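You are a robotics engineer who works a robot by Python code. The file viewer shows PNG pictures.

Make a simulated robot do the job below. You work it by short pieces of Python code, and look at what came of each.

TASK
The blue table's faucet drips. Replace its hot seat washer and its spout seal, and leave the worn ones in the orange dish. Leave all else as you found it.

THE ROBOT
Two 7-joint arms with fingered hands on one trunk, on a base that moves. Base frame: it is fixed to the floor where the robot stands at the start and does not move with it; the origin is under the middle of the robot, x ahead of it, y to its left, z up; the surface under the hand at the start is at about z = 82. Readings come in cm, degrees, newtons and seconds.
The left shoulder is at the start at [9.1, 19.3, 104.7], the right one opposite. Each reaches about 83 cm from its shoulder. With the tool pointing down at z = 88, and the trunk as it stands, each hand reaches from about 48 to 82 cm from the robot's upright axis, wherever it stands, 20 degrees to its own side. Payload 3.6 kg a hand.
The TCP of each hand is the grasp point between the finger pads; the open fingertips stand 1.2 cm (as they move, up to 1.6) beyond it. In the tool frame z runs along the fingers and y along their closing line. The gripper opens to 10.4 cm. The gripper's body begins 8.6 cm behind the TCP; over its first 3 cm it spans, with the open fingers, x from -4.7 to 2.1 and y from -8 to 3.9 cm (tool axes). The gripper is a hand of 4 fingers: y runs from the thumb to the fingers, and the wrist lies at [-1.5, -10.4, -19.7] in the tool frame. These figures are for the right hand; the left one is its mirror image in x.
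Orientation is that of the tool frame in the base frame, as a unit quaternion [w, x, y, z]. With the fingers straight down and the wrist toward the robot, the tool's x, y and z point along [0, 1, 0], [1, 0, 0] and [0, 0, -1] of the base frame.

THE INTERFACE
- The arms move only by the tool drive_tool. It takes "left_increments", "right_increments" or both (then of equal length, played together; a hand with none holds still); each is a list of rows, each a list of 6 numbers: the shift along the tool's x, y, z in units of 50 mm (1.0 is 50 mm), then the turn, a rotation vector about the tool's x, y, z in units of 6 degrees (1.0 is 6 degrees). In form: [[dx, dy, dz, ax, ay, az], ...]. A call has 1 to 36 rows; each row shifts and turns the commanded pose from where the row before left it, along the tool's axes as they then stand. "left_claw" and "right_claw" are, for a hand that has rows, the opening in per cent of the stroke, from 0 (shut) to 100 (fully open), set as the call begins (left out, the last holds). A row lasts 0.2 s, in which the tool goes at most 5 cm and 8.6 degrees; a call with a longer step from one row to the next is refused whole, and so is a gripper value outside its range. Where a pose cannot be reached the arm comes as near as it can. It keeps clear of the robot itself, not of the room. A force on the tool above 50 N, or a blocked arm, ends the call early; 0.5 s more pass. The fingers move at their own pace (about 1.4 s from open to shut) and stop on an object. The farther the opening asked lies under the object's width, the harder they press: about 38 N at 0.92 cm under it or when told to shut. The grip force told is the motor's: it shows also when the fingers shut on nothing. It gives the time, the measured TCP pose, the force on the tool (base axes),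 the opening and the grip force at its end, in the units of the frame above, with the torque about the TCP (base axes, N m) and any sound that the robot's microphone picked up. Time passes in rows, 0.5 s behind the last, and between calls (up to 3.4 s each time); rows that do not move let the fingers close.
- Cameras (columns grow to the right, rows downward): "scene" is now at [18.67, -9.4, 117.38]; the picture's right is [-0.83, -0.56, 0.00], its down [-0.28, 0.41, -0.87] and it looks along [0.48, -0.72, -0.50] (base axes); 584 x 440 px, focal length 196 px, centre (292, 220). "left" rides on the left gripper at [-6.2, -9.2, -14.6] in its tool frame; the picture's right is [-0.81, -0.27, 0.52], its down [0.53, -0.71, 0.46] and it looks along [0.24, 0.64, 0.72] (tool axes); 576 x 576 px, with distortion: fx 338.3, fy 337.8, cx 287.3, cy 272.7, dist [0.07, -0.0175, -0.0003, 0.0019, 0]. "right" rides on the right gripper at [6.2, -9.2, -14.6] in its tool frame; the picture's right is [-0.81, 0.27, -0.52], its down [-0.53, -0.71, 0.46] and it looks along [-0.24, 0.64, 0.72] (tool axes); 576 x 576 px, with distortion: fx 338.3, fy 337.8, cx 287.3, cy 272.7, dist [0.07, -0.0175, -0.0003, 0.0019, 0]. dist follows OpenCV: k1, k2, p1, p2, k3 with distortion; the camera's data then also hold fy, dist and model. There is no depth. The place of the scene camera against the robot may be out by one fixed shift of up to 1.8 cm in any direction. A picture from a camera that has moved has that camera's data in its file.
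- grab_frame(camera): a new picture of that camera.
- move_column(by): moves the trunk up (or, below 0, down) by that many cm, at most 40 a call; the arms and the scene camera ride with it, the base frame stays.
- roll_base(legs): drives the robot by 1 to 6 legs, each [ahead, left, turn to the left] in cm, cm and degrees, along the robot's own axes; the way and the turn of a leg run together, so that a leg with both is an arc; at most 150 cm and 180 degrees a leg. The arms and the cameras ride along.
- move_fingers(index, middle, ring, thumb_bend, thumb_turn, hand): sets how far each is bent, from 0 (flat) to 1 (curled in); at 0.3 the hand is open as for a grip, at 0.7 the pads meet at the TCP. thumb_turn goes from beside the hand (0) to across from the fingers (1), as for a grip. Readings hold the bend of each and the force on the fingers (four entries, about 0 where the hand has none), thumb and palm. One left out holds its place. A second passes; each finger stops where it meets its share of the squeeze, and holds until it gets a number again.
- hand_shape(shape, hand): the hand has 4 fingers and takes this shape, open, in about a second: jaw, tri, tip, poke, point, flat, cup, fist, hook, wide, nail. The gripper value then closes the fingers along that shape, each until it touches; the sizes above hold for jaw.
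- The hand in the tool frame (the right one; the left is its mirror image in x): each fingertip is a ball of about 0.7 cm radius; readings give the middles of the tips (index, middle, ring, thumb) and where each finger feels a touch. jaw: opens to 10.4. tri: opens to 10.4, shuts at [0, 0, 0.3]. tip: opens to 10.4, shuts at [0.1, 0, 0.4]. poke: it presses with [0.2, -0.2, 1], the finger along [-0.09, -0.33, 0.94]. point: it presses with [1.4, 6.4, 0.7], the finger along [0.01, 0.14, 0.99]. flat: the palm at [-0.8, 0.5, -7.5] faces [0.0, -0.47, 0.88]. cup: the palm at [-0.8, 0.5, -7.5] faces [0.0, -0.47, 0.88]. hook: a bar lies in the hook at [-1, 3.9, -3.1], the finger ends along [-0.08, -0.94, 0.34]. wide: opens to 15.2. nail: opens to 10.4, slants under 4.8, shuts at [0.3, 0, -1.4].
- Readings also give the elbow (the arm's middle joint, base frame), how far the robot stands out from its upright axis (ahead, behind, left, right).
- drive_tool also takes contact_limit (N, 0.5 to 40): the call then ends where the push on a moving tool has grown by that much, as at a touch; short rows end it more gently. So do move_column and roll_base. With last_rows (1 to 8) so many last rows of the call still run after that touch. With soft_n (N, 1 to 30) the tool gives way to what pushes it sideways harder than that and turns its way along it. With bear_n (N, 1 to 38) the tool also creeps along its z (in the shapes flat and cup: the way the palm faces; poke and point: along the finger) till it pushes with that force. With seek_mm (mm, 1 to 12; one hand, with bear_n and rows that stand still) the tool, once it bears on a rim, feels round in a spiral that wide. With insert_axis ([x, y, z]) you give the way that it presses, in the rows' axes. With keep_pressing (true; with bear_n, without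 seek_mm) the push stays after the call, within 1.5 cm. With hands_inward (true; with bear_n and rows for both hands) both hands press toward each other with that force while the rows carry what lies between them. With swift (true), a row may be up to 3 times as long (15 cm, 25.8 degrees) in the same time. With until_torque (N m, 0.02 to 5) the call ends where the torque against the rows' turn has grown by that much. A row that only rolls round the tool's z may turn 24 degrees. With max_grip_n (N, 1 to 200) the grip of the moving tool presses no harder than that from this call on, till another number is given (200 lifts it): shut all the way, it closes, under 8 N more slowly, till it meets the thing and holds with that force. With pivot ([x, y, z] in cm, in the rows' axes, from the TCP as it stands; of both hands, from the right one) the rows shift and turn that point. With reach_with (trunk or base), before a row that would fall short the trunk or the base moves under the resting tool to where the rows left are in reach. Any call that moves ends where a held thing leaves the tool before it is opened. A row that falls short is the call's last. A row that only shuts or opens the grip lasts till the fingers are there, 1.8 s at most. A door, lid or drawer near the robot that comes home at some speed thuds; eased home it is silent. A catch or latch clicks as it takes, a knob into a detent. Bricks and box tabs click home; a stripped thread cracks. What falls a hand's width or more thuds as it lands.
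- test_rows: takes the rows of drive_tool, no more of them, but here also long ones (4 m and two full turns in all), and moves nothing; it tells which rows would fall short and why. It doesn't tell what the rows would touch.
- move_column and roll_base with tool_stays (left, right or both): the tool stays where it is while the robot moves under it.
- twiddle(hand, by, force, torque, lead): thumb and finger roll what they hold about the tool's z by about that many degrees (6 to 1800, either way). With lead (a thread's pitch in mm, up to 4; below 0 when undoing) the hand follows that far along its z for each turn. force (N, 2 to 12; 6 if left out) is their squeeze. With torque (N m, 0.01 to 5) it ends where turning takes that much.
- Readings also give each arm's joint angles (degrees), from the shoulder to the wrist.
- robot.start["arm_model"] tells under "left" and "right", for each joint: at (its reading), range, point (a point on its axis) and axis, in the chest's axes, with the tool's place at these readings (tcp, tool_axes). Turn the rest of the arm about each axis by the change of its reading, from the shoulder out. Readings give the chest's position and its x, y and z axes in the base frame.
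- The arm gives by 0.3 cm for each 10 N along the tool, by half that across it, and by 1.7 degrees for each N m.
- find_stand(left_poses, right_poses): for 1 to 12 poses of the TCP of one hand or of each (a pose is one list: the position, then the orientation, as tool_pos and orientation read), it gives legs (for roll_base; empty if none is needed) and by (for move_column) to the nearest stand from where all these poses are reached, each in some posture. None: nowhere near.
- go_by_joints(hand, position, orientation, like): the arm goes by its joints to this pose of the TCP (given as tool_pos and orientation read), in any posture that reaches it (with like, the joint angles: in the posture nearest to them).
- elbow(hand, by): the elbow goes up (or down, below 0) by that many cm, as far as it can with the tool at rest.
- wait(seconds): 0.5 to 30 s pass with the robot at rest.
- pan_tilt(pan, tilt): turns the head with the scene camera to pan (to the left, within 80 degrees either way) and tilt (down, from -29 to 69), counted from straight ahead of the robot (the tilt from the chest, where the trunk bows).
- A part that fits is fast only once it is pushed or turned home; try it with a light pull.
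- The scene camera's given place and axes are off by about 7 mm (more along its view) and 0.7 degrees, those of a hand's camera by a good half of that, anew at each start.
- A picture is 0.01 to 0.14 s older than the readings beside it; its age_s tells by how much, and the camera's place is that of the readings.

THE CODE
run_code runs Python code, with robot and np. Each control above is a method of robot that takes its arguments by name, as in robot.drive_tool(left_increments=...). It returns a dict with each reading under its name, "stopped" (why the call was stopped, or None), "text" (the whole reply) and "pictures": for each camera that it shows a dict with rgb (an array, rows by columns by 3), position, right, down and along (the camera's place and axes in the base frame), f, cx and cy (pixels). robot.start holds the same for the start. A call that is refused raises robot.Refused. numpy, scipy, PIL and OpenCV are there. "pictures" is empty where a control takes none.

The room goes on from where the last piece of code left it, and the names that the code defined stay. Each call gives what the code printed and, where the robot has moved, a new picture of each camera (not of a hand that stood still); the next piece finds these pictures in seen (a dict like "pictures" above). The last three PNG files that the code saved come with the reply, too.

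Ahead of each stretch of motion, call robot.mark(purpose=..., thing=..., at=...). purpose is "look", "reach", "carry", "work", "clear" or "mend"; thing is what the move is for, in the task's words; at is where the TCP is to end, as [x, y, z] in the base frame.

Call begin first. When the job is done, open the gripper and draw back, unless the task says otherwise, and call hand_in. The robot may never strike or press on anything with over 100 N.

Request:
begin()

```text
The code runs in /workdir/runs/start0.
clock: 0.0
left_tool_pos: [48.13, -5.76, 107.96]
left_orientation: [0.0, 0.707, 0.707, 0.0]
left_contact_force: [-0.3, 0.5, 0.3]
left_ft_torque: [0.02, 0.0, 0.0]
left_finger_gap: 10.38
left_grip_force: 0.0
left_shape: jaw
left_bend: [0.3, 0.3, 0.3, 0.3, 0.97]
left_finger forces: [0.1, 0.0, 0.0, 0.0, 0.1, 0.0]
left_fingertips: [[-0.64, 5.84, 0.31], [1.08, 5.91, 0.36], [2.73, 6.01, 0.03], [-0.02, -5.93, 0.21]]
left_joint angles: [141.0, 8.6, -62.9, 98.5, 70.5, -115.2, 80.4]
left_elbow: [38.84, 21.35, 114.53]
right_tool_pos: [41.79, -43.61, 106.46]
right_orientation: [0.0, 0.707, 0.707, 0.0]
right_contact_force: [-0.4, -0.5, 0.2]
right_ft_torque: [-0.03, 0.01, 0.0]
right_finger_gap: 10.36
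right_grip_force: 0.1
right_shape: jaw
right_bend: [0.3, 0.3, 0.3, 0.3, 0.97]
right_finger forces: [0.0, 0.0, 0.0, 0.0, 0.0, 0.0]
right_fingertips: [[0.54, 5.87, 0.28], [-1.15, 5.94, 0.36], [-2.8, 5.91, -0.05], [-0.08, -5.87, 0.16]]
right_joint angles: [30.5, 88.7, 49.7, 107.4, 91.4, -97.6, 16.5]
right_elbow: [11.01, -50.52, 105.79]
trunk travel left (down, up): [-27.5, 26.1]
robot x, y, heading: [-0.03, 0.02, -0.1]
stands out: [55.7, 28.8, 27.6, 56.4]
chest position: [7.42, -0.0, 105.89]
chest axes: [[0.8142, 0.0, -0.5806], [0.0, 1.0, 0.0], [0.5806, 0.0, 0.8142]]
head pan, tilt: [-56.2, 29.9]
at 0 s; pictures: scene, right, left
```

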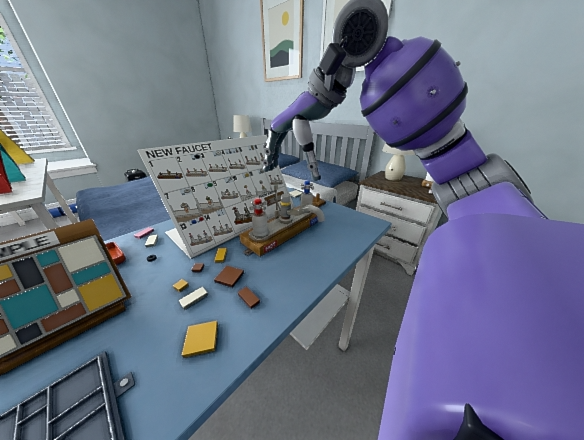

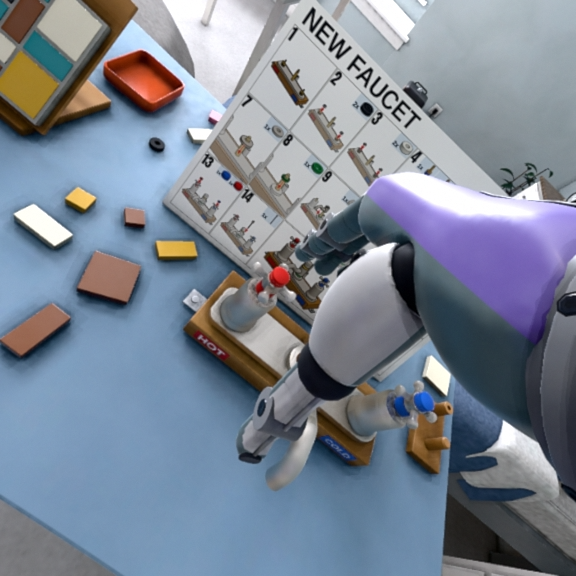

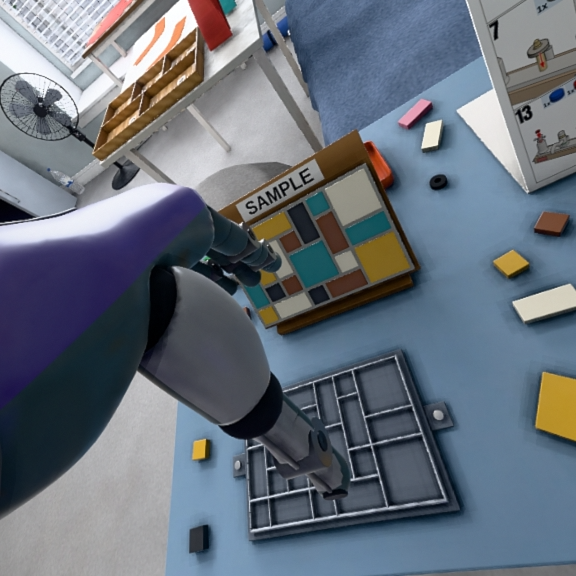

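```python
import cv2, numpy as np, json
from PIL import Image
print(robot.start.keys())
for k,v in robot.start['pictures'].items():
    print(k,{a:b for a,b in v.items() if a!='rgb'})
print(json.dumps(robot.start['arm_model'])[:3000])
def crop(p,box,name,s=4):
    im=p['rgb'] if isinstance(p,dict) else p
    x0,y0,x1,y1=box
    c=cv2.resize(np.ascontiguousarray(im[y0:y1,x0:x1]),None,fx=s,fy=s,interpolation=cv2.INTER_CUBIC)
    Image.fromarray(c).save(name)
P=robot.start['pictures']
crop(P['scene'],(120,120,360,290),'a.png',5)
crop(P['right'],(150,0,450,320),'b.png',4)
crop(P['right'],(170,230,470,510),'c.png',4)
```

```text
dict_keys(['stopped', 'text', 'clock', 'left_tool_pos', 'left_orientation', 'left_contact_force', 'left_ft_torque', 'left_finger_gap', 'left_grip_force', 'left_shape', 'left_bend', 'left_finger forces', 'left_fingertips', 'left_joint angles', 'left_elbow', 'right_tool_pos', 'right_orientation', 'right_contact_force', 'right_ft_torque', 'right_finger_gap', 'right_grip_force', 'right_shape', 'right_bend', 'right_finger forces', 'right_fingertips', 'right_joint angles', 'right_elbow', 'trunk travel left (down, up)', 'robot x, y, heading', 'stands out', 'chest position', 'chest axes', 'head pan, tilt', 'pictures', 'arm_model'])
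scene {'position': array([ 18.67,  -9.4 , 117.38]), 'right': array([-0.8309, -0.5565,  0.    ]), 'down': array([-0.2772,  0.4138, -0.8671]), 'along': array([ 0.4826, -0.7205, -0.4981]), 'f': 196.0, 'cx': 292.0, 'cy': 220.0, 'age_s': 0.026}
right {'position': array([ 32.65, -37.46, 120.98]), 'right': array([ 0.2739, -0.8107,  0.5175]), 'down': array([-0.7145, -0.5317, -0.4549]), 'along': array([ 0.6439, -0.2452, -0.7248]), 'f': 338.3, 'cx': 287.3, 'cy': 272.7, 'fy': 337.8, 'dist': array([ 0.07  , -0.0175, -0.0003,  0.0019,  0.    ]), 'model': 'radial', 'age_s': 0.032}
left {'position': array([ 38.94, -12.  , 122.6 ]), 'right': array([-0.2759, -0.8107, -0.5164]), 'down': array([-0.7138,  0.5327, -0.4548]), 'along': array([ 0.6437,  0.2431, -0.7256]), 'f': 338.3, 'cx': 287.3, 'cy': 272.7, 'fy': 337.8, 'dist': array([ 0.07  , -0.0175, -0.0003,  0.0019,  0.    ]), 'model': 'radial', 'age_s': 0.048}
{"left": {"at": [141.0, 8.57, -62.89, 98.54, 70.48, -115.17, 80.44], "range": [[-66.0, 170.0], [-23.0, 147.0], [-147.0, 147.0], [2.0, 144.0], [-164.0, 164.0], [-115.0, 115.0], [-172.0, 172.0]], "point": [[2.0, 12.46, 0.0], [2.0, 19.26, 0.0], [7.82, 20.65, 7.19], [20.63, 21.34, 25.11], [18.98, 13.16, 30.0], [11.93, -4.32, 35.31], [17.18, -4.32, 33.66]], "axis": [[0.0, -1.0, 0.0], [-0.7772, 0.0, 0.6293], [-0.6223, -0.149, -0.7685], [0.7345, -0.4506, -0.5074], [0.3601, 0.8926, -0.2714], [-0.2967, -0.1662, -0.9404], [-0.9536, -0.0002, 0.301]], "slides": [false, false, false, false, false, false, false], "tcp": [31.89, -5.81, 25.32], "tool_axes": [[-0.0002, 1.0, -0.0001], [0.8143, 0.0002, 0.5805], [0.5805, 0.0001, -0.8143]]}, "right": {"at": [30.5, 88.75, 49.71, 107.35, 91.36, -97.64, 16.54], "range": [[-66.0, 170.0], [-23.0, 147.0], [-147.0, 147.0], [2.0, 144.0], [-164.0, 164.0], [-115.0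, 115.0], [-172.0, 172.0]], "point": [[2.0, -12.46, 0.0], [2.0, -19.26, 0.0], [2.1, -28.62, -0.18], [2.84, -50.5, 2.28], [4.49, -50.7, 11.81], [7.61, -45.17, 30.34], [12.85, -45.18, 28.68]], "axis": [[0.0, -1.0, 0.0], [-0.8617, 0.0, -0.5075], [0.0111, -0.9998, -0.0188], [-0.9853, -0.0141, 0.17], [0.1592, 0.2822, 0.9461], [0.0847, -0.9586, 0.2717], [0.9537, -0.0009, -0.3006]], "slides": [false, false, false, false, false, false, false], "tcp": [27.56, -43.69, 20.34], "tool_axes": [[0.0009, 1.0, -0.0002], [0.8141, -0.0006, 0.5808], [0.5808, -0.0007, -0.8141]]}}
at 0 s; pictures: a.png, b.png, c.png
```

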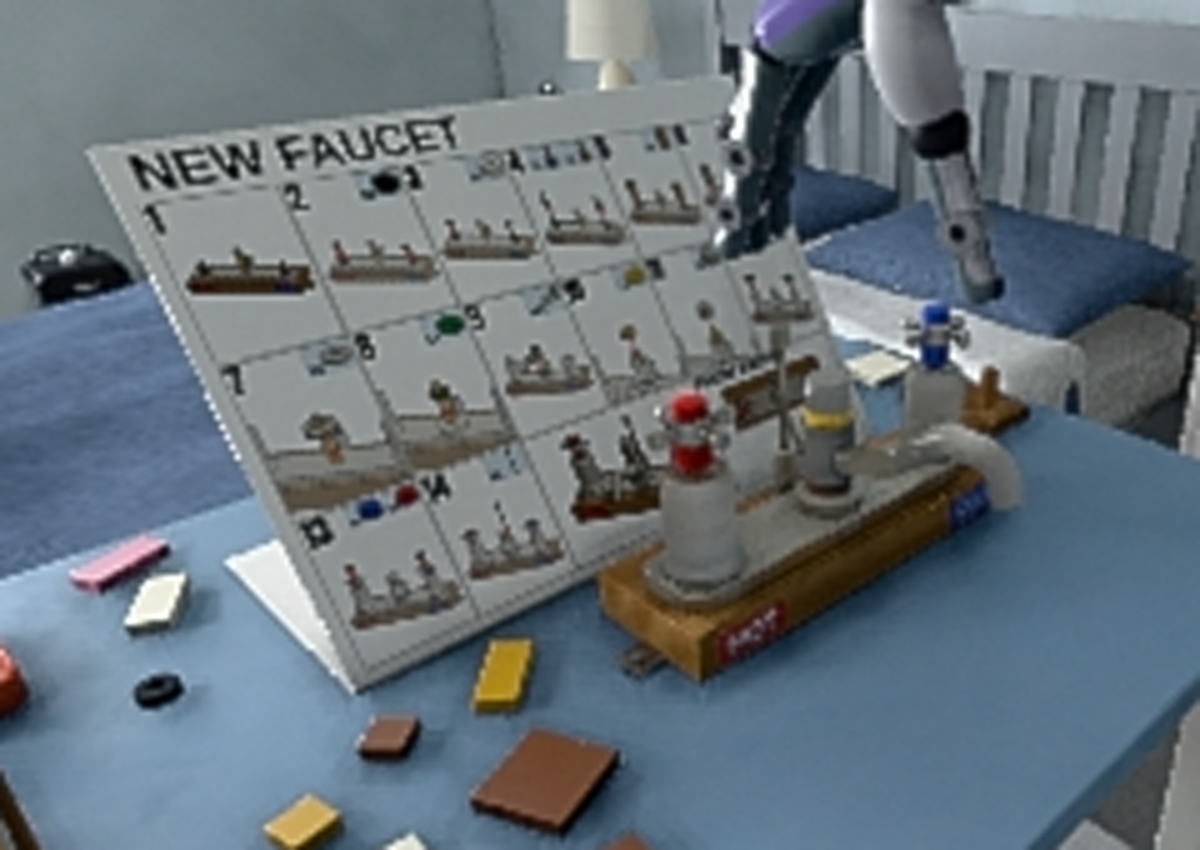

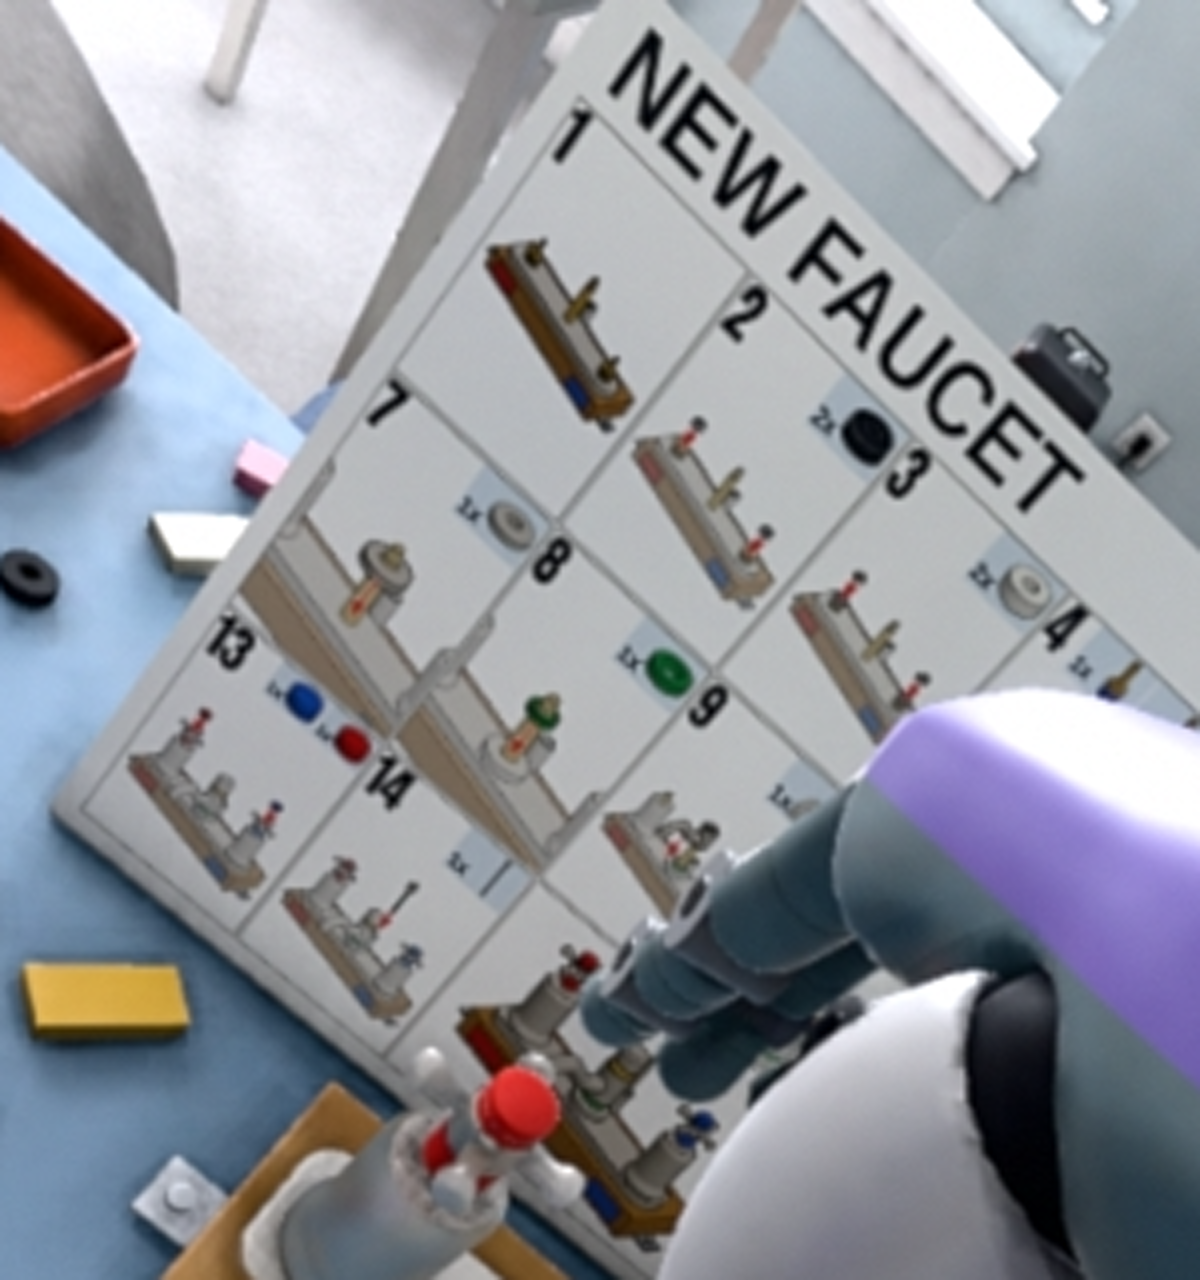

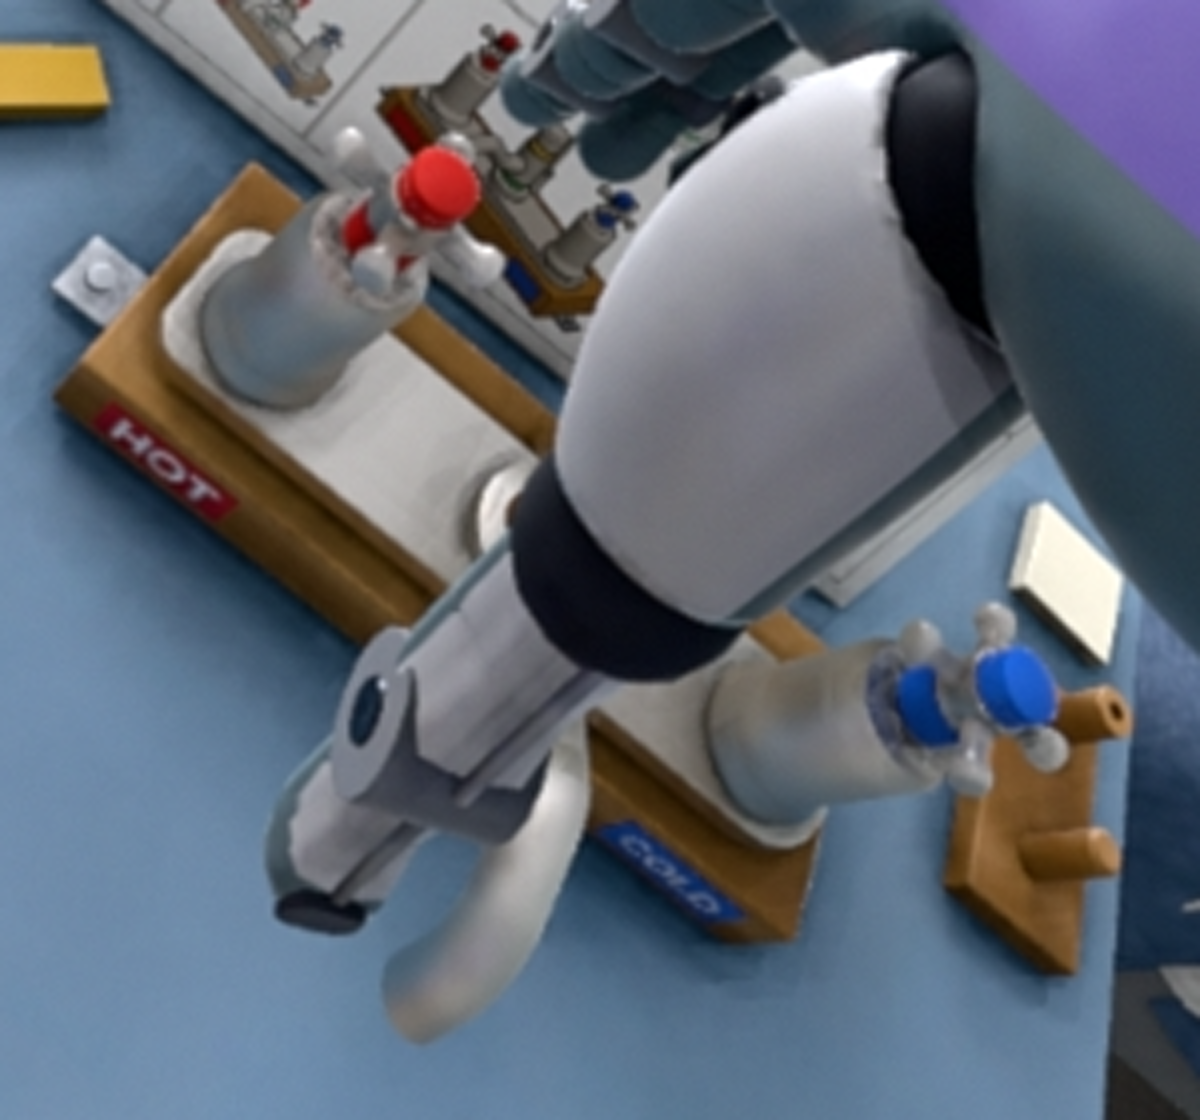

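```python
from scipy.spatial.transform import Rotation as Rot
def Kd(p):
    K=np.array([[p['f'],0,p['cx']],[0,p.get('fy',p['f']),p['cy']],[0,0,1.]])
    d=np.array(p.get('dist',np.zeros(5)),float)
    return K,d
def Rc(p): return np.array([p['right'],p['down'],p['along']],float)
def ray(p,u,v):
    K,d=Kd(p)
    x,y=cv2.undistortPoints(np.array([[[u,v]]],float),K,d)[0,0]
    r=Rc(p).T@np.array([x,y,1.]); return np.array(p['position'],float),r/np.linalg.norm(r)
def onz(p,u,v,z):
    o,r=ray(p,u,v); return o+r*(z-o[2])/r[2]
def proj(p,X):
    X=np.asarray(X,float); sh=X.shape[:-1]
    C=(X.reshape(-1,3)-p['position'])@Rc(p).T
    K,d=Kd(p)
    x=C[:,0]/C[:,2]; y=C[:,1]/C[:,2]; r2=x*x+y*y
    k=1+d[0]*r2+d[1]*r2**2+d[4]*r2**3
    xd=x*k+2*d[2]*x*y+d[3]*(r2+2*x*x); yd=y*k+d[2]*(r2+2*y*y)+2*d[3]*x*y
    uv=np.stack([K[0,0]*xd+K[0,2],K[1,1]*yd+K[1,2]],1)
    uv[(C[:,2]<=0.1)|(r2>4)]=-1e4
    return uv.reshape(sh+(2,))
def tri(obs):
    A=np.zeros((3,3)); b=np.zeros(3); rs=[]
    for p,u,v in obs:
        o,r=ray(p,u,v); M=np.eye(3)-np.outer(r,r); A+=M; b+=M@o; rs.append((o,M))
    X=np.linalg.solve(A,b)
    return X,[round(float(np.linalg.norm(M@(X-o))),2) for o,M in rs]
def warp(p,O,U,V,w,h,s):
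    a,b=np.meshgrid(np.arange(int(w*s))/s,np.arange(int(h*s))/s)
    X=np.array(O)+a[...,None]*np.array(U)+b[...,None]*np.array(V)
    uv=proj(p,X).astype(np.float32)
    return cv2.remap(np.ascontiguousarray(p['rgb']),uv[...,0],uv[...,1],cv2.INTER_CUBIC)
def top(p,z,x0,x1,y0,y1,s,step=10):
    im=warp(p,[x1,y1,z],[0,-1,0],[-1,0,0],y1-y0,x1-x0,s).copy()
    for x in range(int(np.ceil(x0/step))*step,int(x1)+1,step):
        cv2.line(im,(0,int((x1-x)*s)),(im.shape[1],int((x1-x)*s)),(255,255,0),1); cv2.putText(im,str(x),(2,int((x1-x)*s)-2),0,0.45,(255,255,0),1)
    for y in range(int(np.ceil(y0/step))*step,int(y1)+1,step):
        cv2.line(im,(int((y1-y)*s),0),(int((y1-y)*s),im.shape[0]),(255,255,0),1); cv2.putText(im,str(y),(int((y1-y)*s)+2,12),0,0.45,(255,255,0),1)
    return im
def save(im,name): Image.fromarray(np.ascontiguousarray(im).astype(np.uint8)).save(name)
for k in P: save(top(P[k],82,15,105,-100,30,9),k+'_top.png')
print(tri([(P['scene'],151.5,258),(P['right'],157,144.5),(P['left'],438.5,182)]))
print('red',tri([(P['scene'],257.7,201),(P['right'],280.5,276)]))
print('blue',tri([(P['scene'],307.2,182.5),(P['right'],424.5,401.5)]))
```

```text
(array([ 74.80242781, -23.66053351,  81.10774075]), [1.06, 0.45, 1.01])
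red (array([ 54.87246357, -45.83490338,  94.68061941]), [0.19, 0.19])
blue (array([ 50.85109386, -66.54029762,  94.84914911]), [0.21, 0.21])
at 0 s; pictures: scene_top.png, right_top.png, left_top.png
```

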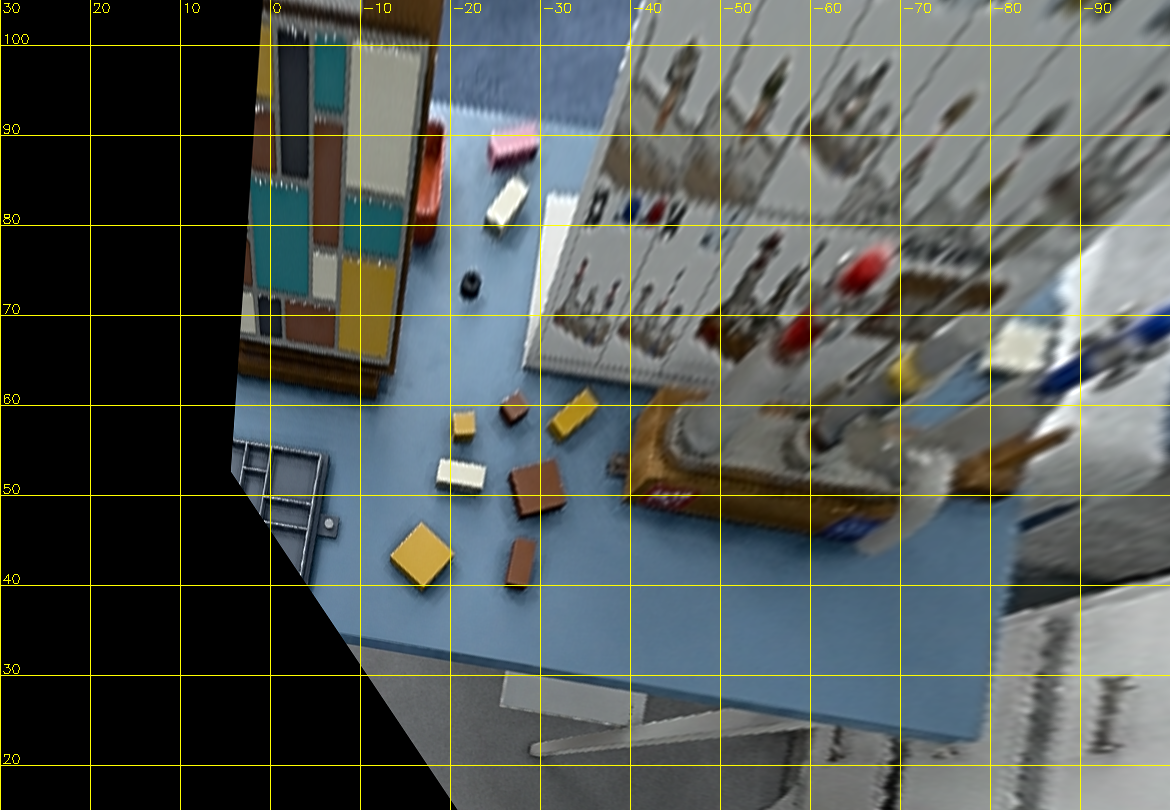

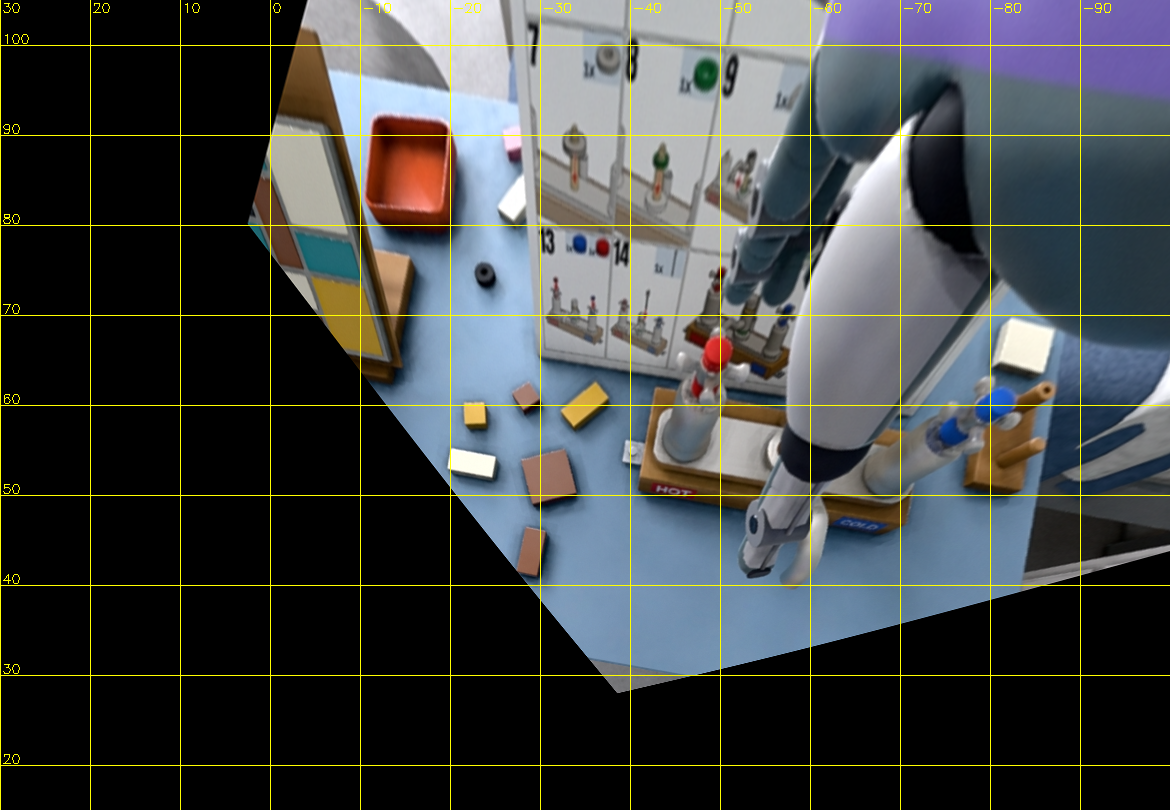

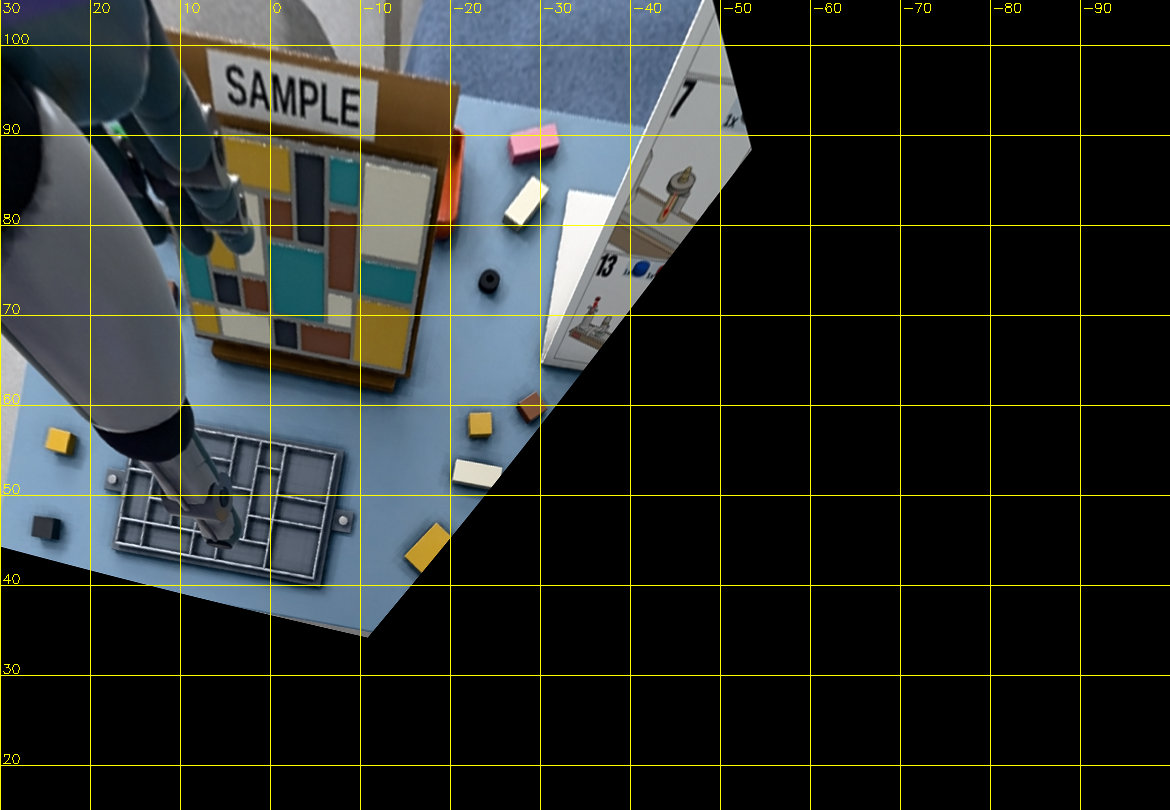

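```python
def avg(cam,n=8):
    fs=[robot.grab_frame(camera=cam) for _ in range(n)]
    ps=[f['pictures'][cam] for f in fs]
    p=dict(ps[-1]); p['rgb']=np.clip(np.mean([q['rgb'].astype(float) for q in ps],0)+0.5,0,255).astype(np.uint8)
    return p
S0=avg('scene'); R0=avg('right'); L0=avg('left')
crop(L0,(160,190,320,350),'a.png',7)
# sheet plane
c_bl=tri([(S0,191.2,258.5),(R0,163.5,201.5),(L0,528,193)]); print(c_bl)
c_tl=tri([(S0,137.5,149.5),(R0,305,-4)]); print(c_tl)
print(onz(R0,163.5,201.5,82),onz(R0,380.5,381.5,82))
crop(S0,(130,125,330,270),'b.png',7)
```

```text
(array([ 65.66060554, -29.67749662,  81.08431927]), [0.98, 0.64, 0.95])
(array([ 82.80682227, -31.85000287, 107.37233351]), [0.37, 0.37])
[ 65.72215294 -29.85241492  82.        ] [ 58.90900982 -71.40076848  82.        ]
at 0 s; pictures: a.png, b.png
```

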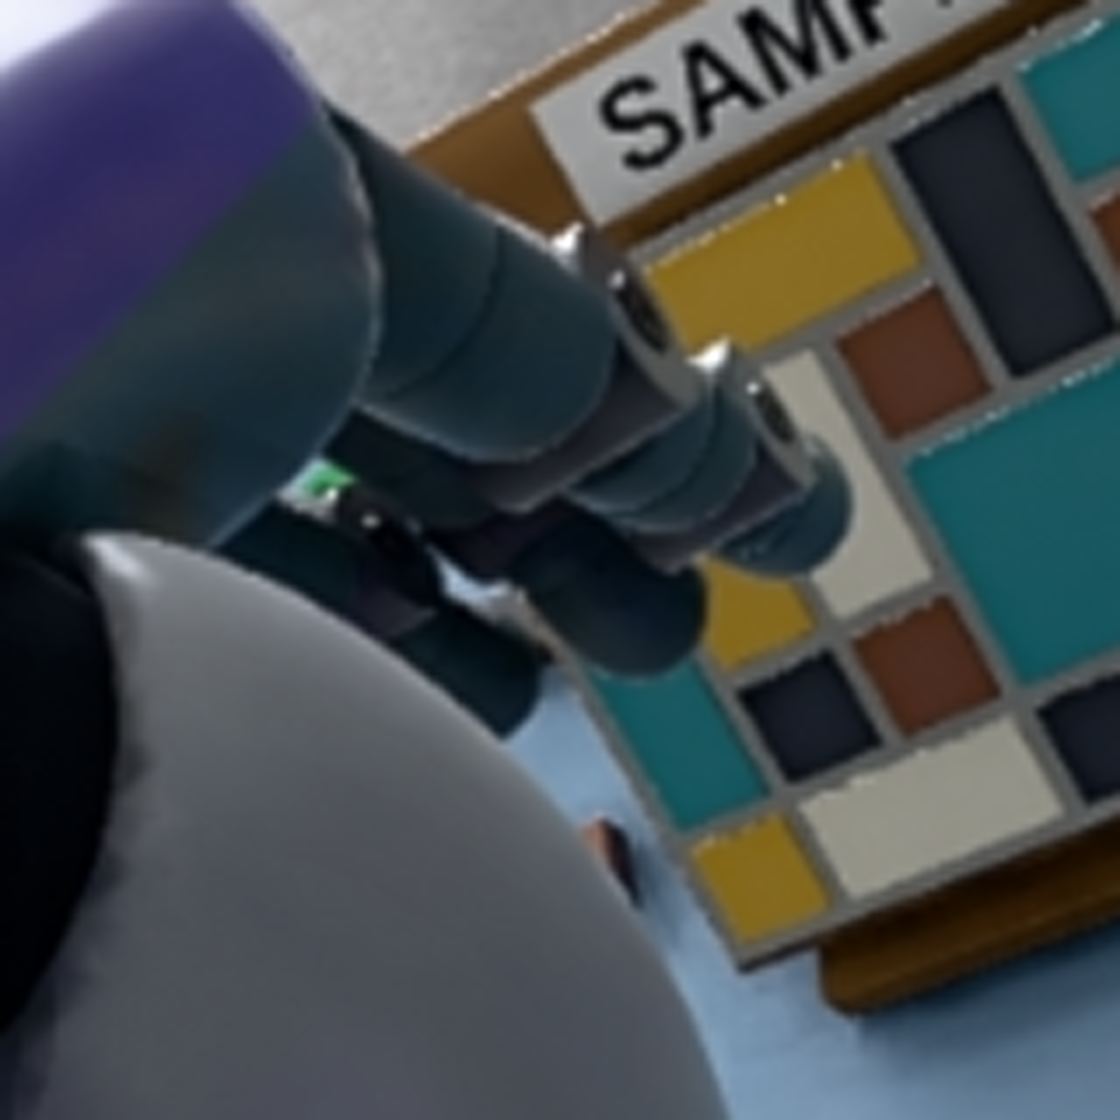

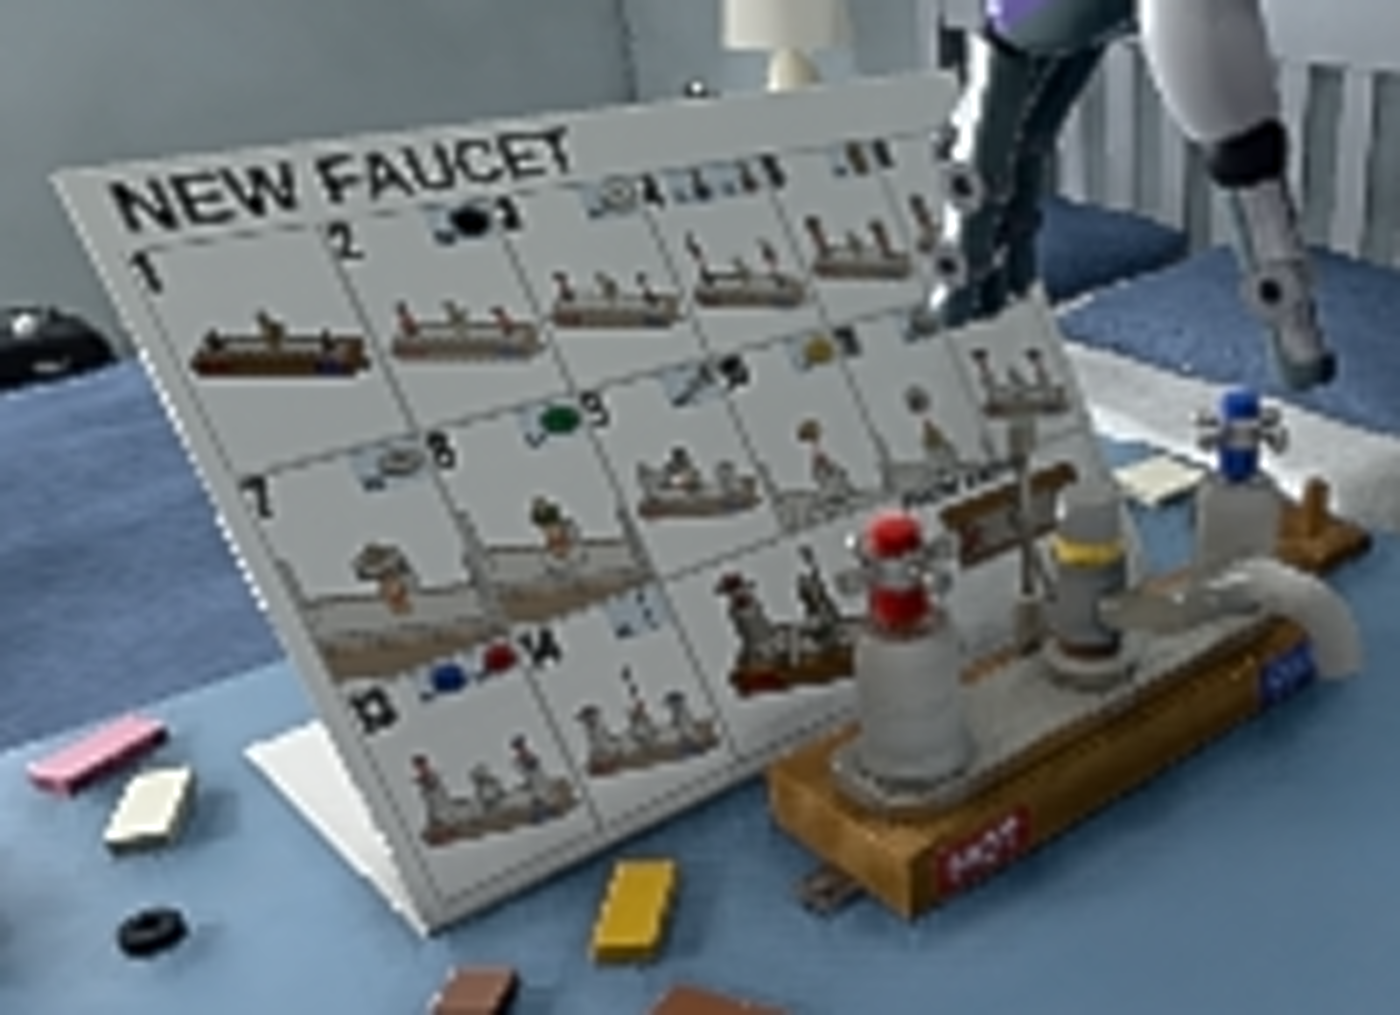

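```python
robot.mark(purpose="look",thing="new spout seal",at=[41.8,-43.6,106.5])
r=robot.pan_tilt(pan=5,tilt=25)
S1=avg('scene',6)
crop(S1,(120,100,460,340),'a.png',4)
print(onz(L0,207,259,82.3))
```

```text
[89.77334724 16.48676449 82.3       ]
at 2 s; pictures: scene, a.png
```

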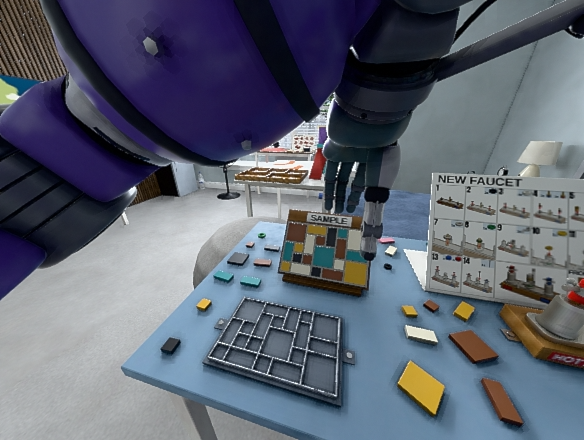

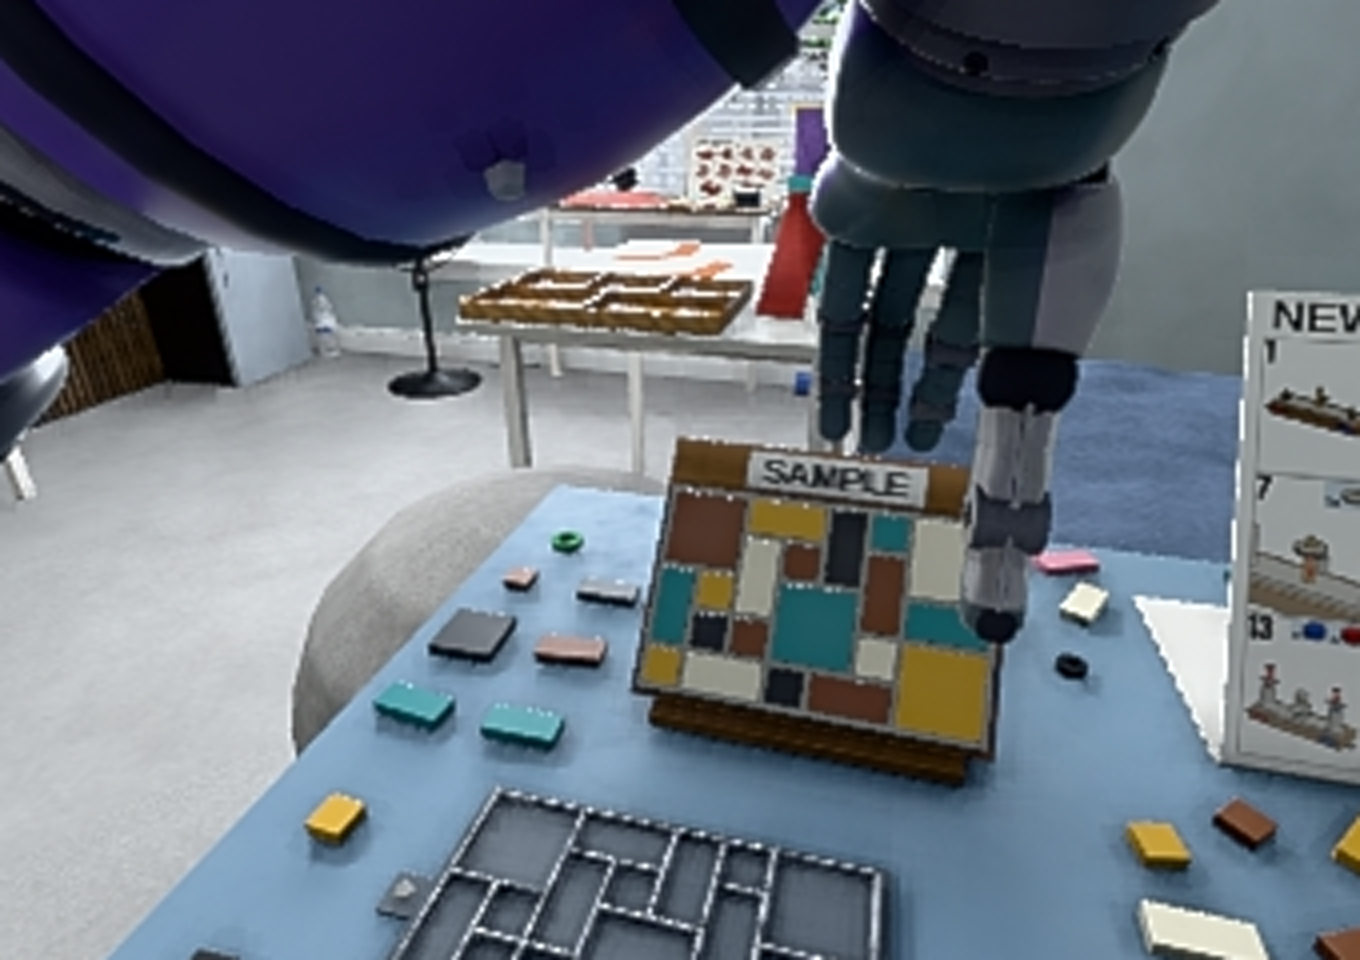

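```python
robot.mark(purpose="reach",thing="faucet",at=[40,-53,108])
r=robot.roll_base(legs=[[-3.3,-39.9,-9.3]])
print(r['text'])
S2=avg('scene',6); L2=avg('left',6); R2=avg('right',4)
```

```text
clock: 5.8
left_tool_pos: [40.39, -52.04, 107.95]
left_orientation: [-0.001, 0.76, 0.65, 0.0]
left_contact_force: [-0.2, -0.4, 0.0]
left_ft_torque: [-0.02, 0.01, 0.01]
left_finger_gap: 10.38
left_grip_force: 0.0
left_shape: jaw
left_bend: [0.3, 0.3, 0.3, 0.3, 0.97]
left_finger forces: [0.1, 0.0, 0.0, 0.0, 0.1, 0.0]
left_fingertips: [[-0.64, 5.84, 0.31], [1.08, 5.91, 0.36], [2.73, 6.01, 0.03], [-0.02, -5.93, 0.21]]
left_joint angles: [141.0, 8.6, -62.9, 98.5, 70.5, -115.2, 80.4]
left_elbow: [35.09, -23.82, 114.21]
right_tool_pos: [28.27, -88.35, 106.49]
right_orientation: [0.001, 0.76, 0.65, -0.001]
right_contact_force: [0.0, 0.2, 0.3]
right_ft_torque: [-0.03, -0.03, -0.02]
right_finger_gap: 10.36
right_grip_force: 0.0
right_shape: jaw
right_bend: [0.3, 0.3, 0.3, 0.3, 0.97]
right_finger forces: [0.1, 0.0, 0.0, 0.1, 0.0, 0.0]
right_fingertips: [[0.54, 5.87, 0.28], [-1.15, 5.94, 0.36], [-2.8, 5.91, -0.05], [-0.08, -5.87, 0.16]]
right_joint angles: [30.5, 88.7, 49.7, 107.3, 91.4, -97.6, 16.5]
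right_elbow: [-3.42, -90.61, 105.91]
trunk travel left (down, up): [-27.5, 26.1]
robot x, y, heading: [-6.59, -38.97, -9.0]
stands out: [55.8, 28.8, 27.6, 56.3]
chest position: [1.06, -39.94, 105.82]
chest axes: [[0.8044, -0.1256, -0.5807], [0.154, 0.9881, -0.0005], [0.5738, -0.089, 0.8141]]
head pan, tilt: [4.9, 25.0]
at 6 s; pictures: scene, right, left
```

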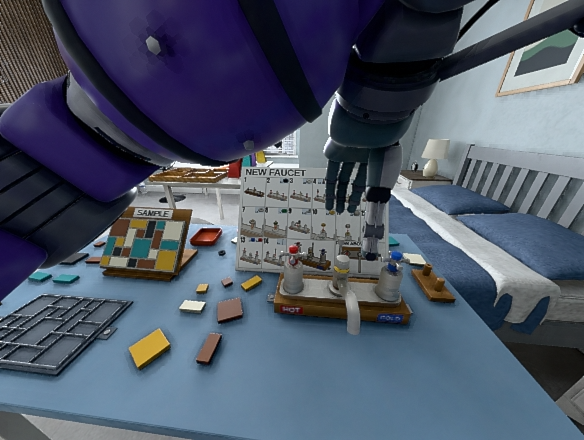

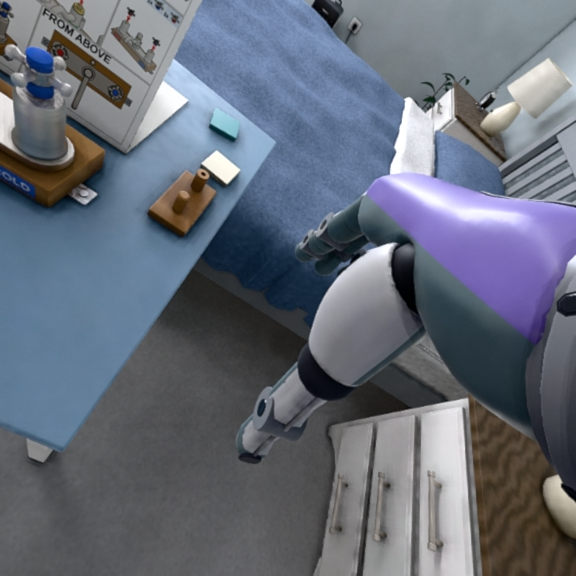

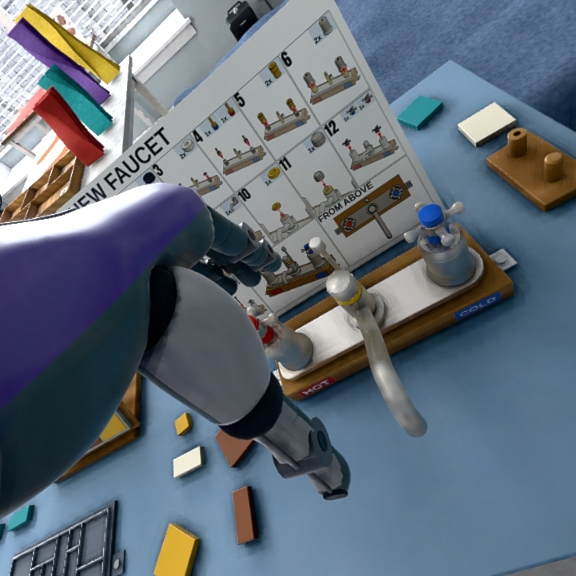

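```python
L2=avg('left',12)
bl=np.array([65.72,-29.85,82.]); br=np.array([58.91,-71.40,82.]); tl=np.array([82.8,-31.85,107.4])
U=(br-bl)/np.linalg.norm(br-bl); V=bl-tl; V-=U*(V@U); H=np.linalg.norm(V); V/=H
O=bl-V*H
print(U,V,H)
save(warp(L2,O+U*19-V*1,U,V,25,32,44),'a.png')
save(warp(R0,O-U*1-V*1,U,V,28,32,44),'b.png')
crop(L2,(230,170,500,450),'c.png',4)
```

```text
[-0.1617409  -0.98683326  0.        ] [-0.55284892  0.09061134 -0.8283403 ] 30.66372591727336
at 6 s; pictures: a.png, b.png, c.png
```

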